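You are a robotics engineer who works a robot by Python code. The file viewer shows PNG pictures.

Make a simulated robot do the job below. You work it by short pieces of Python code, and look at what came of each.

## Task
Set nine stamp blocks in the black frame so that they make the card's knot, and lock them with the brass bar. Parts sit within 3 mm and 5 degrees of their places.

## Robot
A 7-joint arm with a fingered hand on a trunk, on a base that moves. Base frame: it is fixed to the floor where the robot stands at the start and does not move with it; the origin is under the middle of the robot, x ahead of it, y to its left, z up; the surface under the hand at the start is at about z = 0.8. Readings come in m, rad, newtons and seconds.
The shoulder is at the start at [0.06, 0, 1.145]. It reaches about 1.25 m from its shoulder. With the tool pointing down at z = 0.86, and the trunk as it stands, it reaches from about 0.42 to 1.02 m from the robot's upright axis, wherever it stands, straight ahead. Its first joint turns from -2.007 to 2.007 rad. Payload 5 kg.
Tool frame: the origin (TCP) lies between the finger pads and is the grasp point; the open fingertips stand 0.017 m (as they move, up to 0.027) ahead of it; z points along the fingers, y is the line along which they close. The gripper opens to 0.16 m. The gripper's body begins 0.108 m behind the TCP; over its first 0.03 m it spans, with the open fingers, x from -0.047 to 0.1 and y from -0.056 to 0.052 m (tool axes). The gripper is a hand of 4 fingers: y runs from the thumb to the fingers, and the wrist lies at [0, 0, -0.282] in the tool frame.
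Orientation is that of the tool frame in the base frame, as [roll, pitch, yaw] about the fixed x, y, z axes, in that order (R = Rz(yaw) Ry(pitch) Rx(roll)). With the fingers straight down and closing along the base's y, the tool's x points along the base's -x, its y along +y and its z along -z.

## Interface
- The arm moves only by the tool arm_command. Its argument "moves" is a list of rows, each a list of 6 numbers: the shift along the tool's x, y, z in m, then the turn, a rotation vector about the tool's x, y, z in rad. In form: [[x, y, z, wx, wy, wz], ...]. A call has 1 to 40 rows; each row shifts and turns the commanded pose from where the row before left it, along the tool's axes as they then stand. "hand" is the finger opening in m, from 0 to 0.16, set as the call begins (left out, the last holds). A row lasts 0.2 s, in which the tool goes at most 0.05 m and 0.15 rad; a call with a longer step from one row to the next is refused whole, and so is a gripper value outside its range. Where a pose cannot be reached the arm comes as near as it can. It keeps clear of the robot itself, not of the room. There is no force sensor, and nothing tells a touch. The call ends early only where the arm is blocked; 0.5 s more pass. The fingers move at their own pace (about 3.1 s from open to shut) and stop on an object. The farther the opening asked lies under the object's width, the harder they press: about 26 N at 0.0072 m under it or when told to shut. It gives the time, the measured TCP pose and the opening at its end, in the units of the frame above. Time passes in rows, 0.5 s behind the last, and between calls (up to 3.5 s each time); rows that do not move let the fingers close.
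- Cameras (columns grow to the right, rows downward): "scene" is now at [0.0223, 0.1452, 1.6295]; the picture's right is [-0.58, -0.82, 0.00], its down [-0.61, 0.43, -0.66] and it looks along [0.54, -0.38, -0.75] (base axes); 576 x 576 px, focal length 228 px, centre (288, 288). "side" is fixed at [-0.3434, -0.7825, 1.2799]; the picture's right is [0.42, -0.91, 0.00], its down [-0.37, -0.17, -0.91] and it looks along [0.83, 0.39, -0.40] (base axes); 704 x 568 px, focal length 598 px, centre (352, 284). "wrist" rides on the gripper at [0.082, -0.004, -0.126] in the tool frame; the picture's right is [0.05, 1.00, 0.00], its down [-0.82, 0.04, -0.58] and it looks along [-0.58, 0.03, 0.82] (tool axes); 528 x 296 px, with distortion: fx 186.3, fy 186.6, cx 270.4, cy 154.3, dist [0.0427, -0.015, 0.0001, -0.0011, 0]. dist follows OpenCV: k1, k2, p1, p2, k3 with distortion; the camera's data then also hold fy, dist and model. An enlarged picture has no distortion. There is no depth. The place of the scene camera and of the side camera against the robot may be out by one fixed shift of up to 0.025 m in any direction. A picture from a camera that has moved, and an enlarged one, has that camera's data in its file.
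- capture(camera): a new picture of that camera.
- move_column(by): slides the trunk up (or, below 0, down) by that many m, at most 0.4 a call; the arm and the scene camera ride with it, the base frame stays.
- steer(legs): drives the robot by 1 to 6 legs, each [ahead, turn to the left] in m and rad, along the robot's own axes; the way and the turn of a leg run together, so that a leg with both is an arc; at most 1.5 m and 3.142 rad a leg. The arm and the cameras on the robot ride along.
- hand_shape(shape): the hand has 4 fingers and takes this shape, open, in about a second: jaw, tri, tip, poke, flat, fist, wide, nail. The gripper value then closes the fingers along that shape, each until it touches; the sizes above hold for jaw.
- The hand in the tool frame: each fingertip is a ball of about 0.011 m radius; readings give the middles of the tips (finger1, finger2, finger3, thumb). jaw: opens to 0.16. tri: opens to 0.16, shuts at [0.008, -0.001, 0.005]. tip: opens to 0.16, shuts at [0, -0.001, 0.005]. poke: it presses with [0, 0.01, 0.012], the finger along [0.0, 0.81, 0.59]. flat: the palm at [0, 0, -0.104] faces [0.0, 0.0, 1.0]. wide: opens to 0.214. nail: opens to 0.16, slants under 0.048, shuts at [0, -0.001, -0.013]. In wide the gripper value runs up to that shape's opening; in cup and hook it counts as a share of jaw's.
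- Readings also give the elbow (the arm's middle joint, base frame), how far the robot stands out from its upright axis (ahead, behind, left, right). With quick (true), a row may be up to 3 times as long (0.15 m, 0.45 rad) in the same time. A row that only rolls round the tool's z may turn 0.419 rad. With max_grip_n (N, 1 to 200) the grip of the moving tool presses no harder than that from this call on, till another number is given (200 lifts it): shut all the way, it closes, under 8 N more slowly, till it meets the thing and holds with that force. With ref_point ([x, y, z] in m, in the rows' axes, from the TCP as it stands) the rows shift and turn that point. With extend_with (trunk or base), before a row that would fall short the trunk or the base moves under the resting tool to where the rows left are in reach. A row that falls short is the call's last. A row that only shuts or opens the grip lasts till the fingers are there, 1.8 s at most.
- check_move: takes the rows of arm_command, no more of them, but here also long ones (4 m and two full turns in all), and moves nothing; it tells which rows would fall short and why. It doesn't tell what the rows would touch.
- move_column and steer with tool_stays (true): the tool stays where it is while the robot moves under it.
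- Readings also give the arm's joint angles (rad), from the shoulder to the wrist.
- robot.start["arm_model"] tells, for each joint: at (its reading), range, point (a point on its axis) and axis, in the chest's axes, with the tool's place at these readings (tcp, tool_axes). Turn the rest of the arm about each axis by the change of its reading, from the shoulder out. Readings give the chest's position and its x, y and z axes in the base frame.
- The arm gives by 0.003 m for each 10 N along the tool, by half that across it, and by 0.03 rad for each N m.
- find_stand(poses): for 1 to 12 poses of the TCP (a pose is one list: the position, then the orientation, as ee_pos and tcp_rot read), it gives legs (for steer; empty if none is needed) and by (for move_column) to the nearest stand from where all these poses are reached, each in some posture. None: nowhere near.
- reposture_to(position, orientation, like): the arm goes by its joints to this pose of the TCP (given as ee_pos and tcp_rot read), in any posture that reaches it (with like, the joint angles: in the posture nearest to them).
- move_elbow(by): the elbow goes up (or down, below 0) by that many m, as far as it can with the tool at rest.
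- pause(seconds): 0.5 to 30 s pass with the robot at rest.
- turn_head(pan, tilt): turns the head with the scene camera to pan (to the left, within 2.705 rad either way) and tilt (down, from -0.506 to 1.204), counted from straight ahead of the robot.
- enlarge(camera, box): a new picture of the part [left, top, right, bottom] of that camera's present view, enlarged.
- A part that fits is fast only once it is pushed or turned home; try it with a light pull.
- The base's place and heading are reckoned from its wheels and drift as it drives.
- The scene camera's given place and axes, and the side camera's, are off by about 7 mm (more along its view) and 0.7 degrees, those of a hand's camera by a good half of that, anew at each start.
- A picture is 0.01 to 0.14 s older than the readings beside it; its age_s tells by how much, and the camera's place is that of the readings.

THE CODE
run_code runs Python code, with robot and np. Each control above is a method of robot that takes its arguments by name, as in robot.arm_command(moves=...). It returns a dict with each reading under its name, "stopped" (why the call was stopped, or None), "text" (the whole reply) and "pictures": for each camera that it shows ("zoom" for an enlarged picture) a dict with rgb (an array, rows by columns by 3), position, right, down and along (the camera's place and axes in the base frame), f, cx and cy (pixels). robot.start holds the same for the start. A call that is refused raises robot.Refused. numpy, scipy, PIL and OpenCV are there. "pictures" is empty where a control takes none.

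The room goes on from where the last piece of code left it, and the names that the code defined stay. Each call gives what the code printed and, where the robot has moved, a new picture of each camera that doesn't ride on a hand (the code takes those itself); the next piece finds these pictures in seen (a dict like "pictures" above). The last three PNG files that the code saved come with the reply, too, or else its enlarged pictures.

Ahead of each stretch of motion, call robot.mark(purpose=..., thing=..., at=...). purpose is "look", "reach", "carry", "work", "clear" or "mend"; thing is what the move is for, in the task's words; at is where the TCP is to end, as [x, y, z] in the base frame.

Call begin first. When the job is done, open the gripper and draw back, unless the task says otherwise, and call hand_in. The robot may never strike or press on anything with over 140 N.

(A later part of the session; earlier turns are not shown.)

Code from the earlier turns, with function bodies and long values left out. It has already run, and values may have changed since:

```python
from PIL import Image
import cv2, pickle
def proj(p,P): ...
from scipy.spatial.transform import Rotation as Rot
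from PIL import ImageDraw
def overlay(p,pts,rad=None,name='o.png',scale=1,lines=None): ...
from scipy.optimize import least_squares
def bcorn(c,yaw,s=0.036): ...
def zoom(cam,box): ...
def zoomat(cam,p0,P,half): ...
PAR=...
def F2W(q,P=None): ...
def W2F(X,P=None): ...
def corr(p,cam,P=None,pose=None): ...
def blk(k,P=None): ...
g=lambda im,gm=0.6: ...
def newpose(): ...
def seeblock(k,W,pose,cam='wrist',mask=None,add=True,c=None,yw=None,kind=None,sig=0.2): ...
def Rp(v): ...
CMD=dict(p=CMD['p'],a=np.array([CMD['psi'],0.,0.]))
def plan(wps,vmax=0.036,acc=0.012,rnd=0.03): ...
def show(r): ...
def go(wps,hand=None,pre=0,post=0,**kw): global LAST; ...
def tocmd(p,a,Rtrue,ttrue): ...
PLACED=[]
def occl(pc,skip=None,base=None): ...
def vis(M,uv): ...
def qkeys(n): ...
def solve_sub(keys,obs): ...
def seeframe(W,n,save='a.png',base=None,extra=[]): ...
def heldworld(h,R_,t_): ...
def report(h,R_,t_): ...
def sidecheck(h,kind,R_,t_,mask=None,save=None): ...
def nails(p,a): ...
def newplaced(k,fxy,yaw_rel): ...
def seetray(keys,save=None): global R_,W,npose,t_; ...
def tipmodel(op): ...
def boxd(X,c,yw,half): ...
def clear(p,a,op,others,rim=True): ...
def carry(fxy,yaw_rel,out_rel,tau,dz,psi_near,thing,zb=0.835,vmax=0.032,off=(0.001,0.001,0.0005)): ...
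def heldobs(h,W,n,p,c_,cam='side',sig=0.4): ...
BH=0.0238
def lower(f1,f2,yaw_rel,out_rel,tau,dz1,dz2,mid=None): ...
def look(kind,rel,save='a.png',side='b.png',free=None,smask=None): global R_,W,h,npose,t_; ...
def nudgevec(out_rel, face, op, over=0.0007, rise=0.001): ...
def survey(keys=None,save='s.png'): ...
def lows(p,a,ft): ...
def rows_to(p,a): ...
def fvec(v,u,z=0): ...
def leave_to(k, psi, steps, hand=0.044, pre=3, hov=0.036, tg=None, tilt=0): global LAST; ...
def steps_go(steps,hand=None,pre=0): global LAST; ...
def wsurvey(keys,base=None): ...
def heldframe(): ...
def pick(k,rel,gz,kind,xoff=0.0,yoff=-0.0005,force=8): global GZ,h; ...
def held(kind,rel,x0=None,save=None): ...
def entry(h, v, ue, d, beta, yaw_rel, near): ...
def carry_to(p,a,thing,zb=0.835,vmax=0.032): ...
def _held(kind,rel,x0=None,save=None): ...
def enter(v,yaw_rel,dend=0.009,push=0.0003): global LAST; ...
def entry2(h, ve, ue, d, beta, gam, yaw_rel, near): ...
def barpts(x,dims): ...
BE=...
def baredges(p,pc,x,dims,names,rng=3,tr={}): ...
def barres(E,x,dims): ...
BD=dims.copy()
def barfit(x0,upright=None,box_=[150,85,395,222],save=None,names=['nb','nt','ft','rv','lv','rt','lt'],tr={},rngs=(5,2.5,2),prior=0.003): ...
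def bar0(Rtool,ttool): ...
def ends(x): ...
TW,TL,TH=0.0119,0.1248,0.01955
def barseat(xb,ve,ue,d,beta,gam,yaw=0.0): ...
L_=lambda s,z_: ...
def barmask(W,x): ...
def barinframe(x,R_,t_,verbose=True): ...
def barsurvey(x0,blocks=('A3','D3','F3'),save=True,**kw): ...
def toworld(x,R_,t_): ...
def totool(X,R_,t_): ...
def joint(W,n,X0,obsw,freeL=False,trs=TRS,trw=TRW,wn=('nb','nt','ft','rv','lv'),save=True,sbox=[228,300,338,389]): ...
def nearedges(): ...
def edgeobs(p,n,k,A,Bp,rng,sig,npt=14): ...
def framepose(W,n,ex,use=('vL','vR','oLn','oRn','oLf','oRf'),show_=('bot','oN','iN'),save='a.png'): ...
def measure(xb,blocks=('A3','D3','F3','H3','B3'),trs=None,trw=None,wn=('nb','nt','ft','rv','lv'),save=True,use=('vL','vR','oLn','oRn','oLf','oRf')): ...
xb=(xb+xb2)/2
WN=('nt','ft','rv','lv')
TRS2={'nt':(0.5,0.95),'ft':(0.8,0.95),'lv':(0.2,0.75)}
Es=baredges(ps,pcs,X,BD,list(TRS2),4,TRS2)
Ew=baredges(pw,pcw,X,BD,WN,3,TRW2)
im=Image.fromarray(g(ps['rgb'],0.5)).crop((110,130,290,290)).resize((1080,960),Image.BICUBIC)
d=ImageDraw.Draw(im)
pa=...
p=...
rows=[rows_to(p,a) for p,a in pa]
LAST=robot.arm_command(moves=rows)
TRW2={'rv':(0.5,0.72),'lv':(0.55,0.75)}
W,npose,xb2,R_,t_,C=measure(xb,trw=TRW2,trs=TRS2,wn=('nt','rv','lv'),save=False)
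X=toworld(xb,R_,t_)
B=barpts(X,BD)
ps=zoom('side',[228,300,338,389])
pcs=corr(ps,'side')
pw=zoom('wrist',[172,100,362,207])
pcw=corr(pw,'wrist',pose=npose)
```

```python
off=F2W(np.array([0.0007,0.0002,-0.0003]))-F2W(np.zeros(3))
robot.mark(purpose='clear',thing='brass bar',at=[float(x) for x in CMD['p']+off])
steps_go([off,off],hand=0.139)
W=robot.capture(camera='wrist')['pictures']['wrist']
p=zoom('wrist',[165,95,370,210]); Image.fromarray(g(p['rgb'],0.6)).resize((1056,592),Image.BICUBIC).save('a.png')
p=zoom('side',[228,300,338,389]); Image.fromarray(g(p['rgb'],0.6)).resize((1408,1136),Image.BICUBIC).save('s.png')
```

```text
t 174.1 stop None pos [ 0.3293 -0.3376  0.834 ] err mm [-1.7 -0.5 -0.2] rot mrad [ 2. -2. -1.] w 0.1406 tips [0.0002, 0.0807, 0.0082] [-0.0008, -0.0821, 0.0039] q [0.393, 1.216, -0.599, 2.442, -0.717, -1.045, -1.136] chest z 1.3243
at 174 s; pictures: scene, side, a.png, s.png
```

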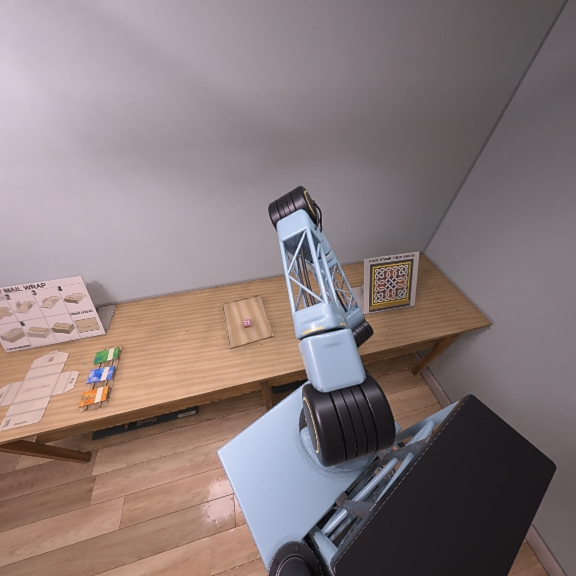

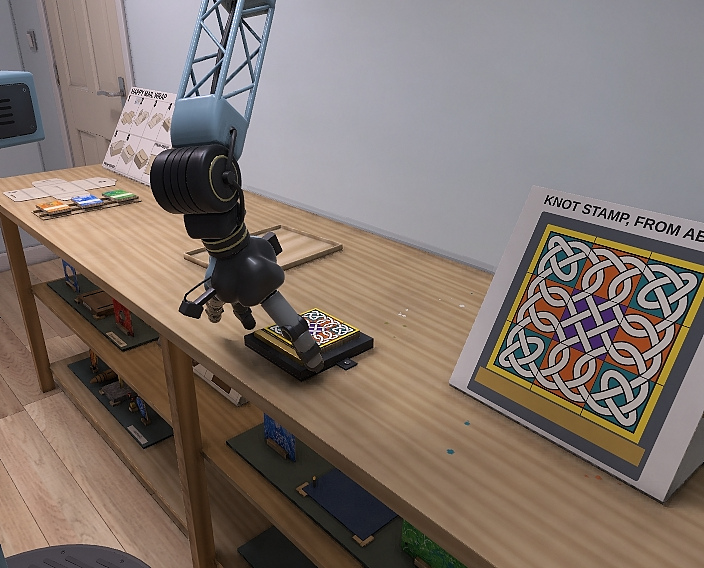

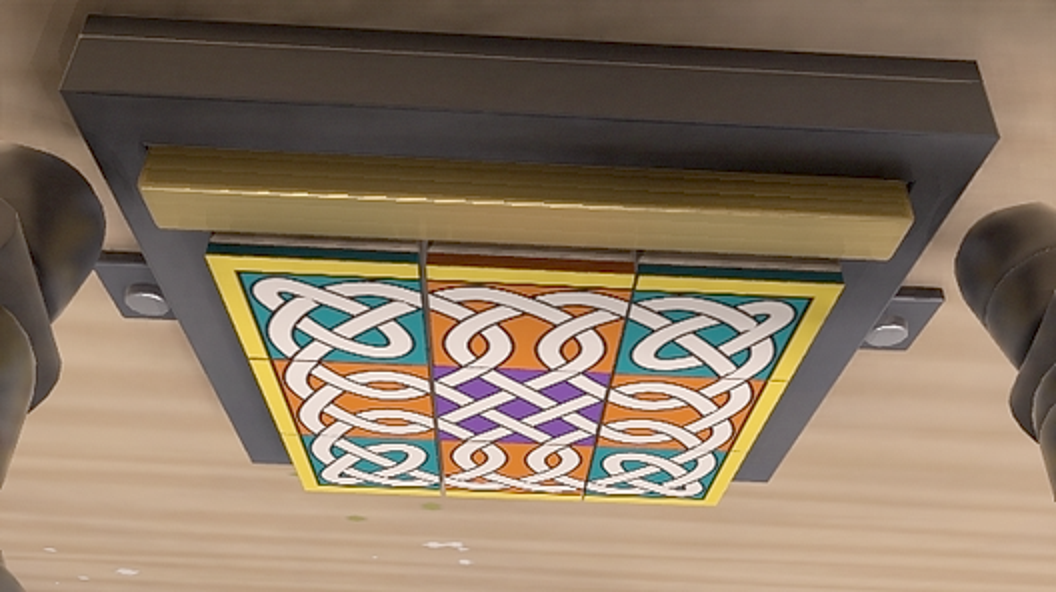

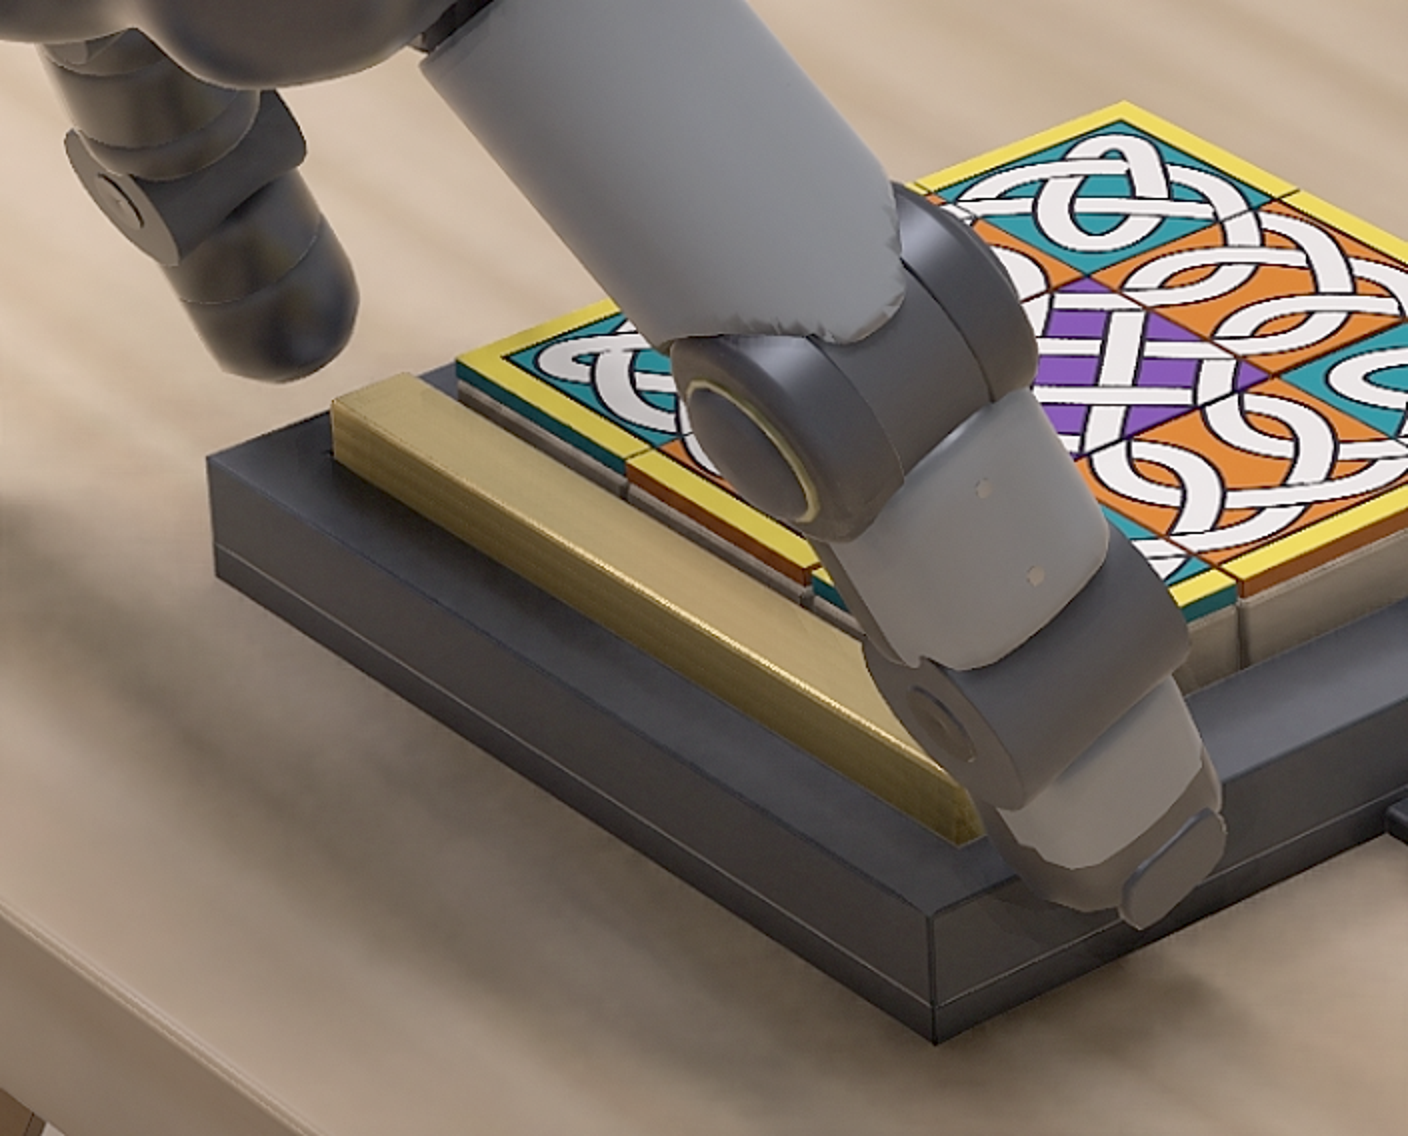

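```python
X0=np.r_[F2W([-0.061,0,TH-PAR['fd']]),Rot.from_euler('z',PAR['fyaw']).as_rotvec()]
W=robot.capture(camera='wrist')['pictures']['wrist']; n=newpose()
for k in qkeys(n): PAR[k]=PAR[k.replace('q%d'%n,'q%d'%(n-1))]
ob=framepose(W,n,[],use=('vL','vR','oLn','oRn','oLf','oRf','oN'),save=None)
pw=zoom('wrist',[165,95,370,210]); pcw=corr(pw,'wrist',pose=n); ps=zoom('side',[228,300,338,389]); pcs=corr(ps,'side')
B=barpts(X0,BD)
Es=baredges(ps,pcs,X0,BD,['nt','ft','lt'],5,{'nt':(0.15,0.95),'ft':(0.45,0.95),'lt':(0.2,0.8)}); Ew=baredges(pw,pcw,X0,BD,['nt','ft','rt','lt'],4,{})
for nm,E,pp in(('side',Es,ps),('wrist',Ew,pw)):
    sc=pp['f']/np.linalg.norm(X0[:3]-pp['position'])/1000
    print(nm,{k:round(float(np.median(q))/sc,2) for (_,k,_),q in zip(E,barres(E,X0,BD))},'mm off the seated model')
L=[[B(-1,-1,0),B(-1,1,0)],[B(1,-1,0),B(1,1,0)],[B(-1,-1,0),B(1,-1,0)],[B(-1,1,0),B(1,1,0)]]
overlay({**pcw,'rgb':g(pw['rgb'],0.6)},[],name='a.png',scale=2,lines=L)
overlay({**pcs,'rgb':g(ps['rgb'],0.6)},[],name='s.png',scale=2,lines=L)
```

```text
{'vL': (14, -0.09), 'vR': (14, -0.1), 'oLn': (14, -0.04), 'oRn': (14, -0.22), 'oLf': (14, -0.06), 'oRf': (14, 0.04), 'oN': (14, 0.11), 'bot': (14, 2.34), 'iN': (14, 0.55)} q [0.19, 0.95, -0.25, 2.28, 1.25, -0.55]
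side {'nt': np.float64(0.08), 'ft': np.float64(-0.08), 'lt': np.float64(0.04)} mm off the seated model
wrist {'nt': np.float64(0.05), 'ft': np.float64(0.02), 'rt': np.float64(0.45), 'lt': np.float64(0.19)} mm off the seated model
at 174 s; pictures: a.png, s.png
```

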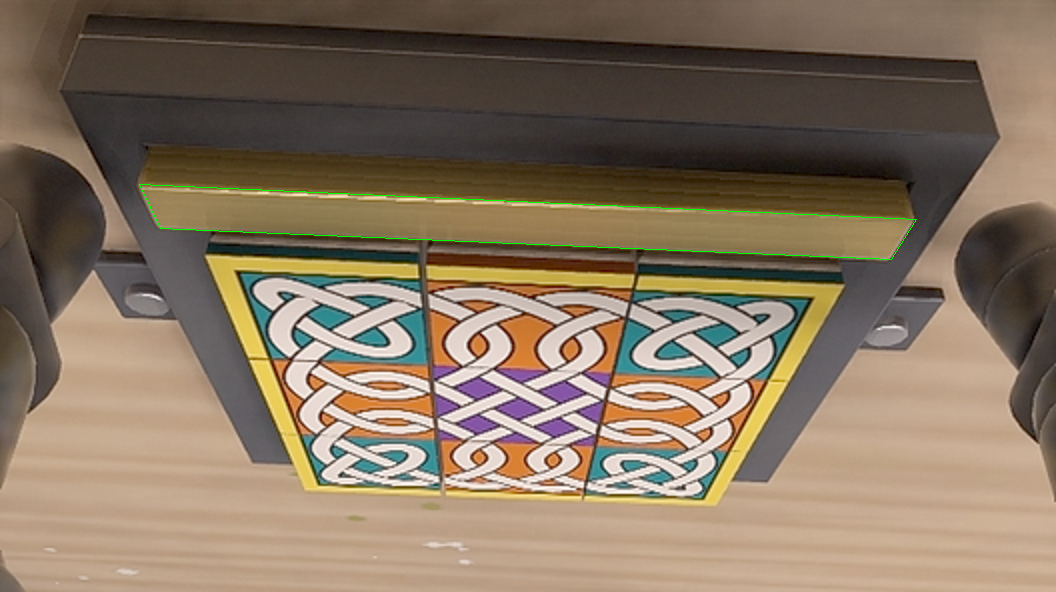

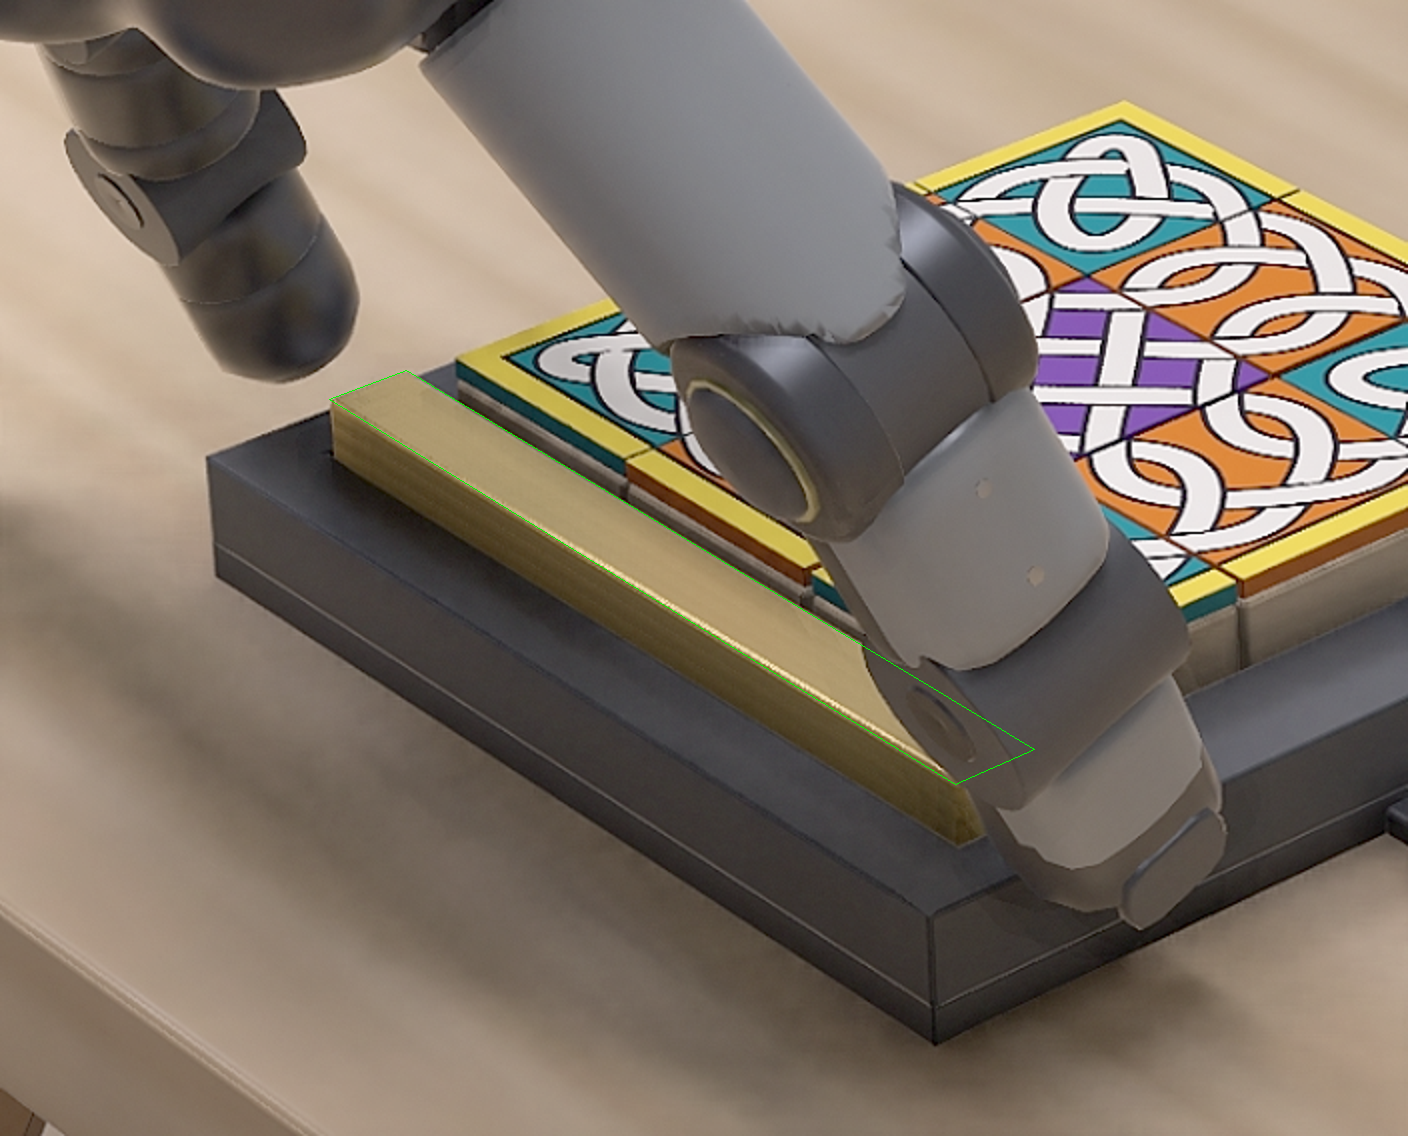

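```python
pE=CMD['p']+[0,0,0.13]
rows=[[float(x) for x in np.r_[Rp(CMD['a']).inv().apply([0,0,0.0325]),0,0,0]]]*4
ck=robot.check_move(moves=rows); print(ck['text'])
```

```text
every row is in reach
fingertips at the last pose, as now bent (base frame): [[0.346, -0.209, 0.968], [0.363, -0.263, 0.958], [0.397, -0.232, 0.988], [0.3, -0.413, 0.96]]
at 174 s; pictures: scene, side
```

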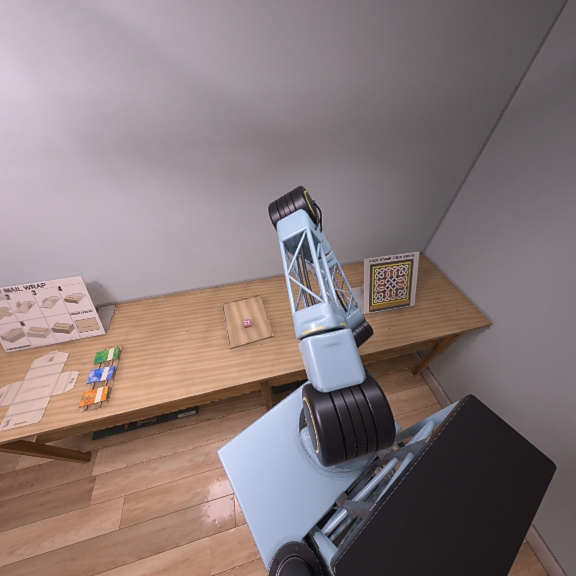

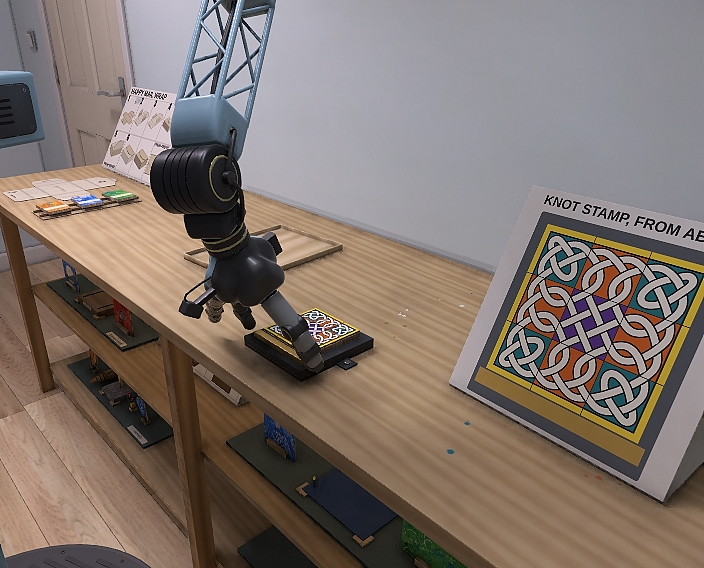

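```python
pE=CMD['p']+[0,0,0.14]
robot.mark(purpose='clear',thing='brass bar',at=[float(x) for x in pE])
r=go([(pE,CMD['a'].copy(),None)],hand=0.16,vmax=0.035,acc=0.012)
W=robot.capture(camera='wrist')['pictures']['wrist']
pc=corr(W,'wrist'); p=zoomat('wrist',{**pc,'rgb':W['rgb']},F2W([-0.005,0,0.008]),100); pcz=corr(p,'wrist')
def rect(p,pc,z=0.01183,half=0.085,N=800):
    vv,uu=np.meshgrid(np.linspace(half,-half,N),np.linspace(half,-half,N),indexing='ij')
    uv=proj(pc,F2W(np.stack([vv.ravel(),uu.ravel(),np.full(N*N,z)],1))).reshape(N,N,2).astype('f4')
    return cv2.remap(p['rgb'],uv[...,0],uv[...,1],cv2.INTER_CUBIC)
top=rect(p,pcz)
pk=zoom('side',[450,200,704,490]); 
# card's knot, squared up from the side picture
sx=pk['rgb'].shape[1]; print(pk['rgb'].shape,pk['f'])
S=robot.capture(camera='side')['pictures']['side']
def tozoom(uv): return (np.array(uv,float)-[S['cx'],S['cy']])/S['f']
def ray(uv): x=tozoom(uv); return S['position']+np.array(S['along'])+x[0]*np.array(S['right'])+x[1]*np.array(S['down'])
pk=zoom('side',[372,205,704,473]); src=proj(pk,np.array([ray(u) for u in([547,224],[712,260],[641,443],[489,365])])).astype('f4')
card=cv2.warpPerspective(pk['rgb'],cv2.getPerspectiveTransform(src,np.array([[146,146],[654,146],[654,654],[146,654]],'f4')),(800,800),flags=cv2.INTER_CUBIC)
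Image.fromarray(np.hstack([g(top,0.75),g(card,0.75)])).save('a.png')
p=zoom('side',[235,285,385,390]); Image.fromarray(g(p['rgb'],0.7)).resize((1280,896),Image.BICUBIC).save('s.png')
```

```text
7 rows t 175.8 stop None pos [ 0.3293 -0.3379  0.9592] err mm [ -1.7  -0.8 -15. ] rot mrad [ 1.  5. -0.] w 0.1598 tips [-0.0002, 0.0903, 0.0056] [0.0003, -0.093, 0.0042] q [0.342, 0.892, -0.742, 2.56, -0.972, -0.885, -1.035] chest z 1.3242
(568, 704, 3) 1170.8
at 176 s; pictures: scene, side, a.png, s.png
```

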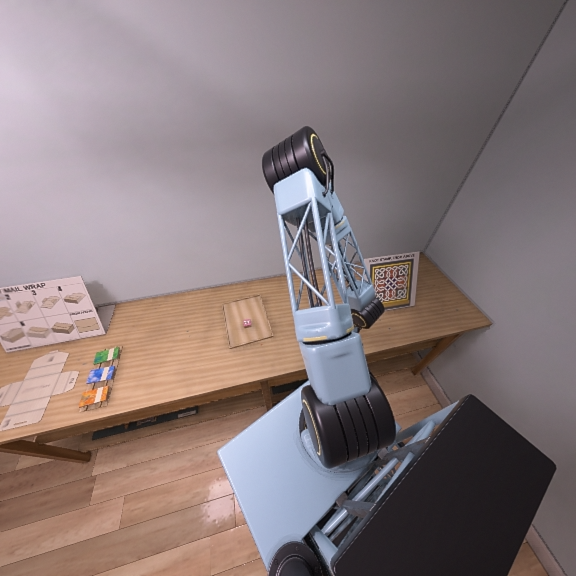

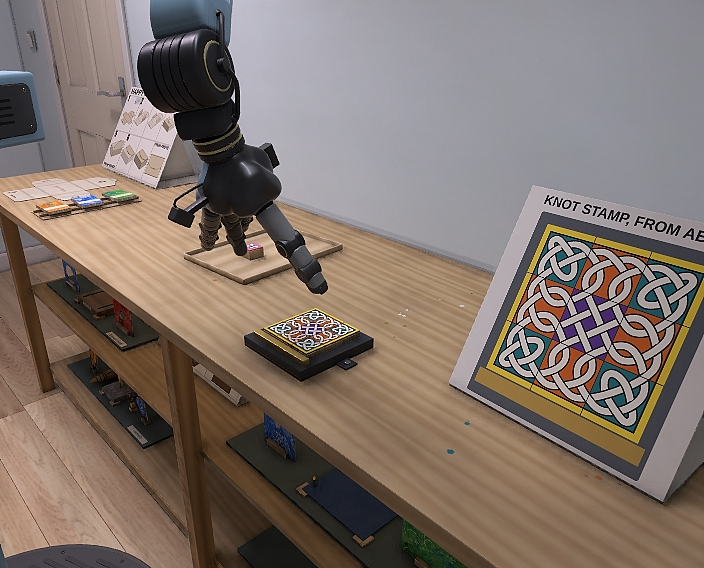

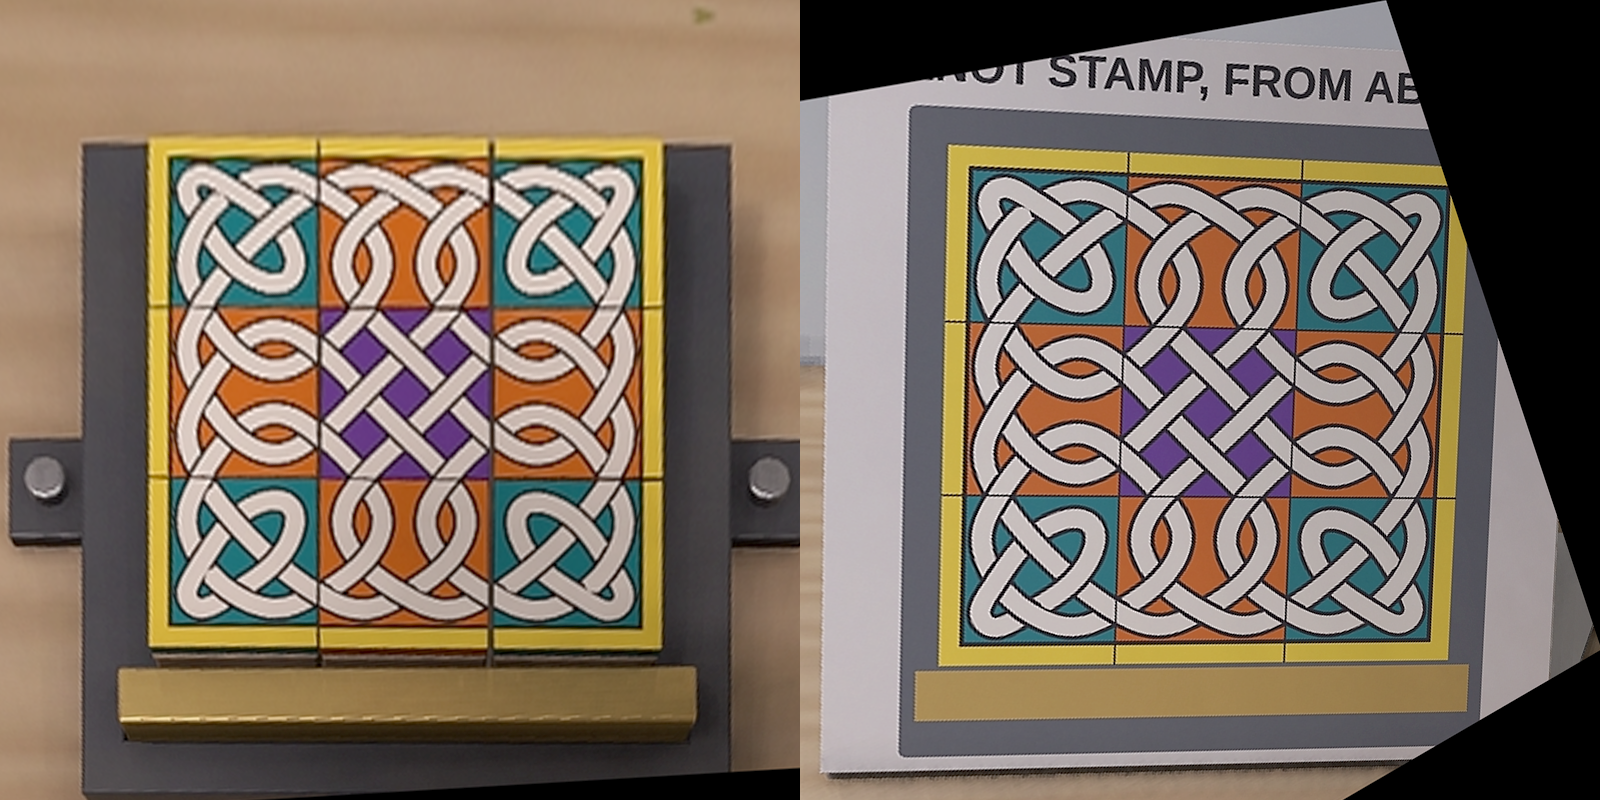

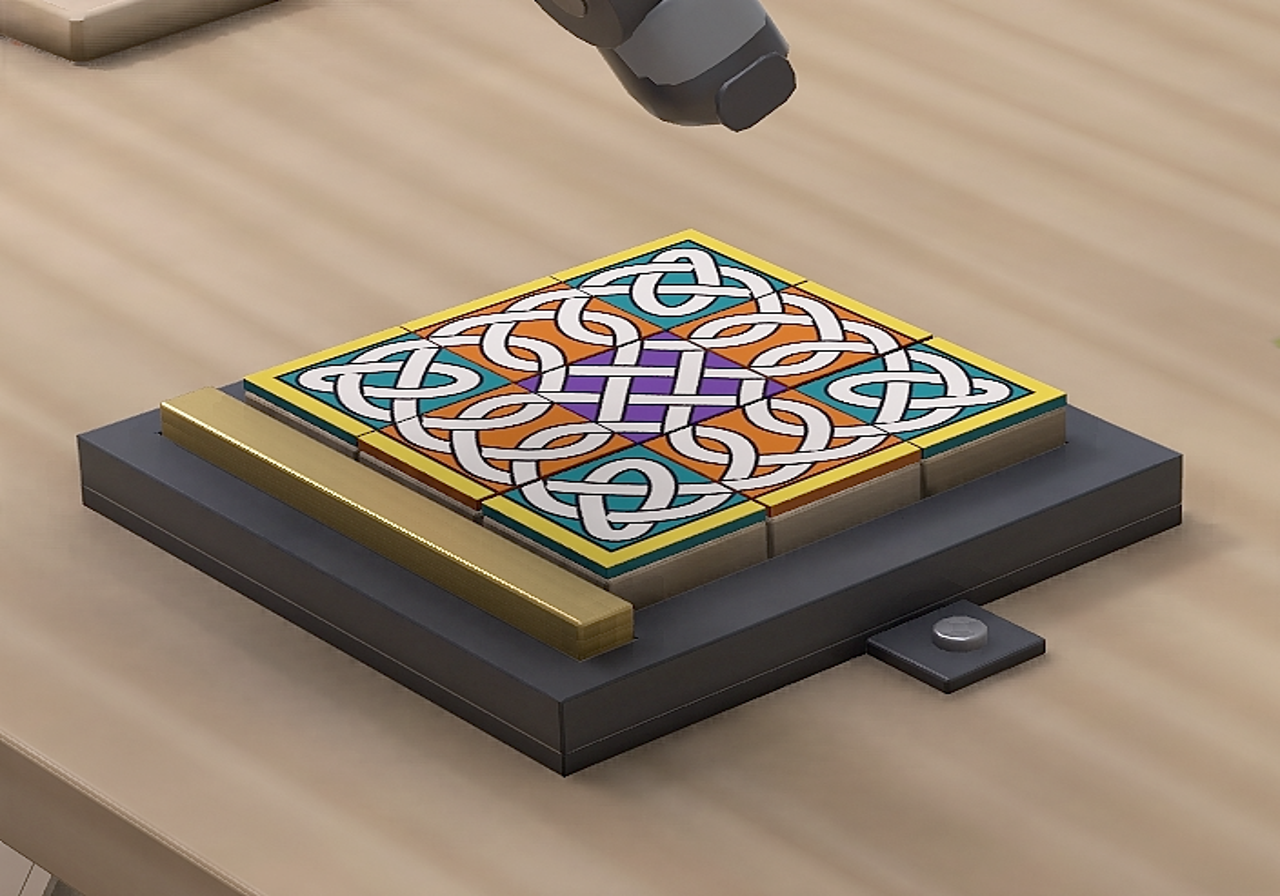

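```python
print(LAST['text'][:700])
if 'P3' not in PLACED: newplaced('P3',(0.0005,0),0)
X=F2W([-0.0355,0,BH-PAR['fd']]); PAR.update(E3x=X[0],E3y=X[1])
S=robot.capture(camera='side')['pictures']['side']
for k in PLACED:
    p,cc,e=seeblock(k,S,None,cam='side',add=False); pc=corr(p,'side'); c,yw=blk(k)
    s=least_squares(lambda x:(proj(pc,bcorn([x[0],x[1],c[2]],x[2],PAR['bs']))-cc).ravel(),[c[0],c[1],yw],x_scale=[1e-3,1e-3,0.02])
    f=W2F(np.array([s.x[0],s.x[1],c[2]]))*1000; off=f[:2]-np.round(f[:2]/36)*36
    print(k,'v,u',f[:2].round(1),'off grid mm',off.round(1),'yaw',round((np.degrees(s.x[2]-PAR['fyaw'])+45)%90-45,2),'rms px',round(float(np.sqrt(np.mean(s.fun**2))),2))
```

```text
clock: 175.8
ee_pos: [0.3293, -0.3379, 0.9592]
tcp_rot: [3.134, 0.384, 2.75]
grip_width: 0.1598
shape: tip
fingertips: [[0.0302, 0.1242, -0.0145], [-0.0002, 0.0903, 0.0056], [-0.0301, 0.118, -0.0093], [0.0003, -0.093, 0.0042]]
joint angles: [0.342, 0.892, -0.742, 2.56, -0.972, -0.885, -1.035]
elbow: [0.4346, -0.1616, 1.612]
out of reach, approached as far as the arm can: row 6 (row 6: joint 4 at its end (1 is at the shoulder); short by 0.01 m and 0.0 rad)
joints allow a turn about the tool's z of: [6.109, -2.618]
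trunk travel left (down, up): [-0.68, 0.31]
robot x, y, heading: [-0.0001, 0.0005, 0.003]
stands out: [0.532, 0.31, 0.35, 0.444]
chest position: [0.0001, -0.0002, 1.3242]
chest axes
A3 v,u [36.6 36.7] off grid mm [0.6 0.7] yaw 0.04 rms px 0.04
F3 v,u [ 36.5 -36.4] off grid mm [ 0.5 -0.4] yaw 0.02 rms px 0.04
B3 v,u [  0.5 -36.4] off grid mm [ 0.5 -0.4] yaw 0.01 rms px 0.03
H3 v,u [ 0.5 36.7] off grid mm [0.5 0.7] yaw -0.0 rms px 0.04
C3 v,u [-35.5  36.7] off grid mm [0.5 0.7] yaw 0.01 rms px 0.04
G3 v,u [-35.8 -36.4] off grid mm [ 0.2 -0.4] yaw -0.17 rms px 0.06
E3 v,u [-35.8   0.5] off grid mm [0.2 0.5] yaw -0.19 rms px 0.04
D3 v,u [36.6  0.5] off grid mm [0.6 0.5] yaw 0.01 rms px 0.03
P3 v,u [0.2 0.1] off grid mm [0.2 0.1] yaw -0.17 rms px 0.08
at 176 s; pictures: 535_zoom.png, 536_zoom.png, 537_zoom.png
```

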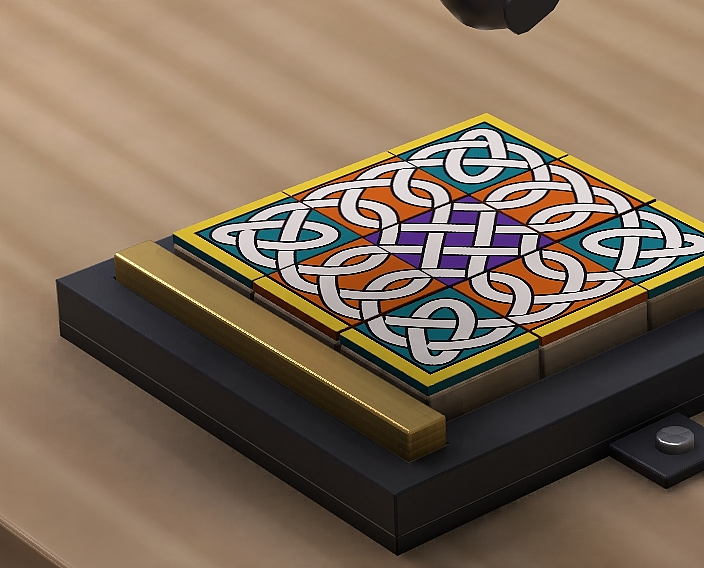

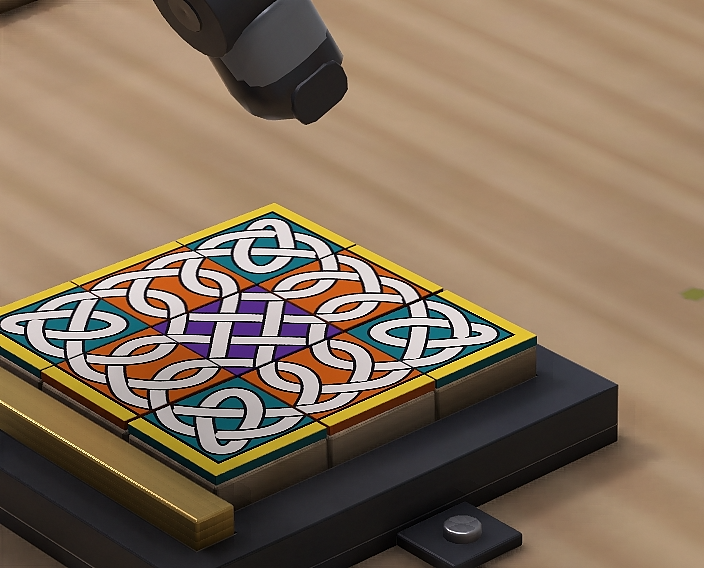

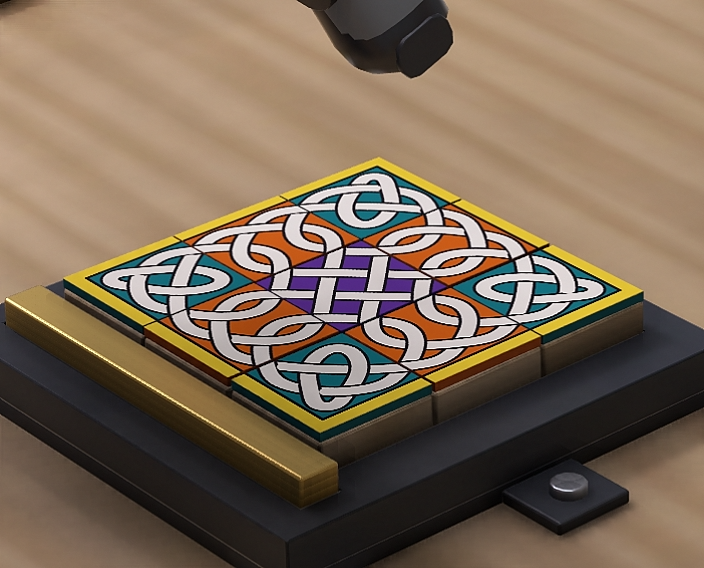

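Request:
hand_in()

```text
Handed in.
```

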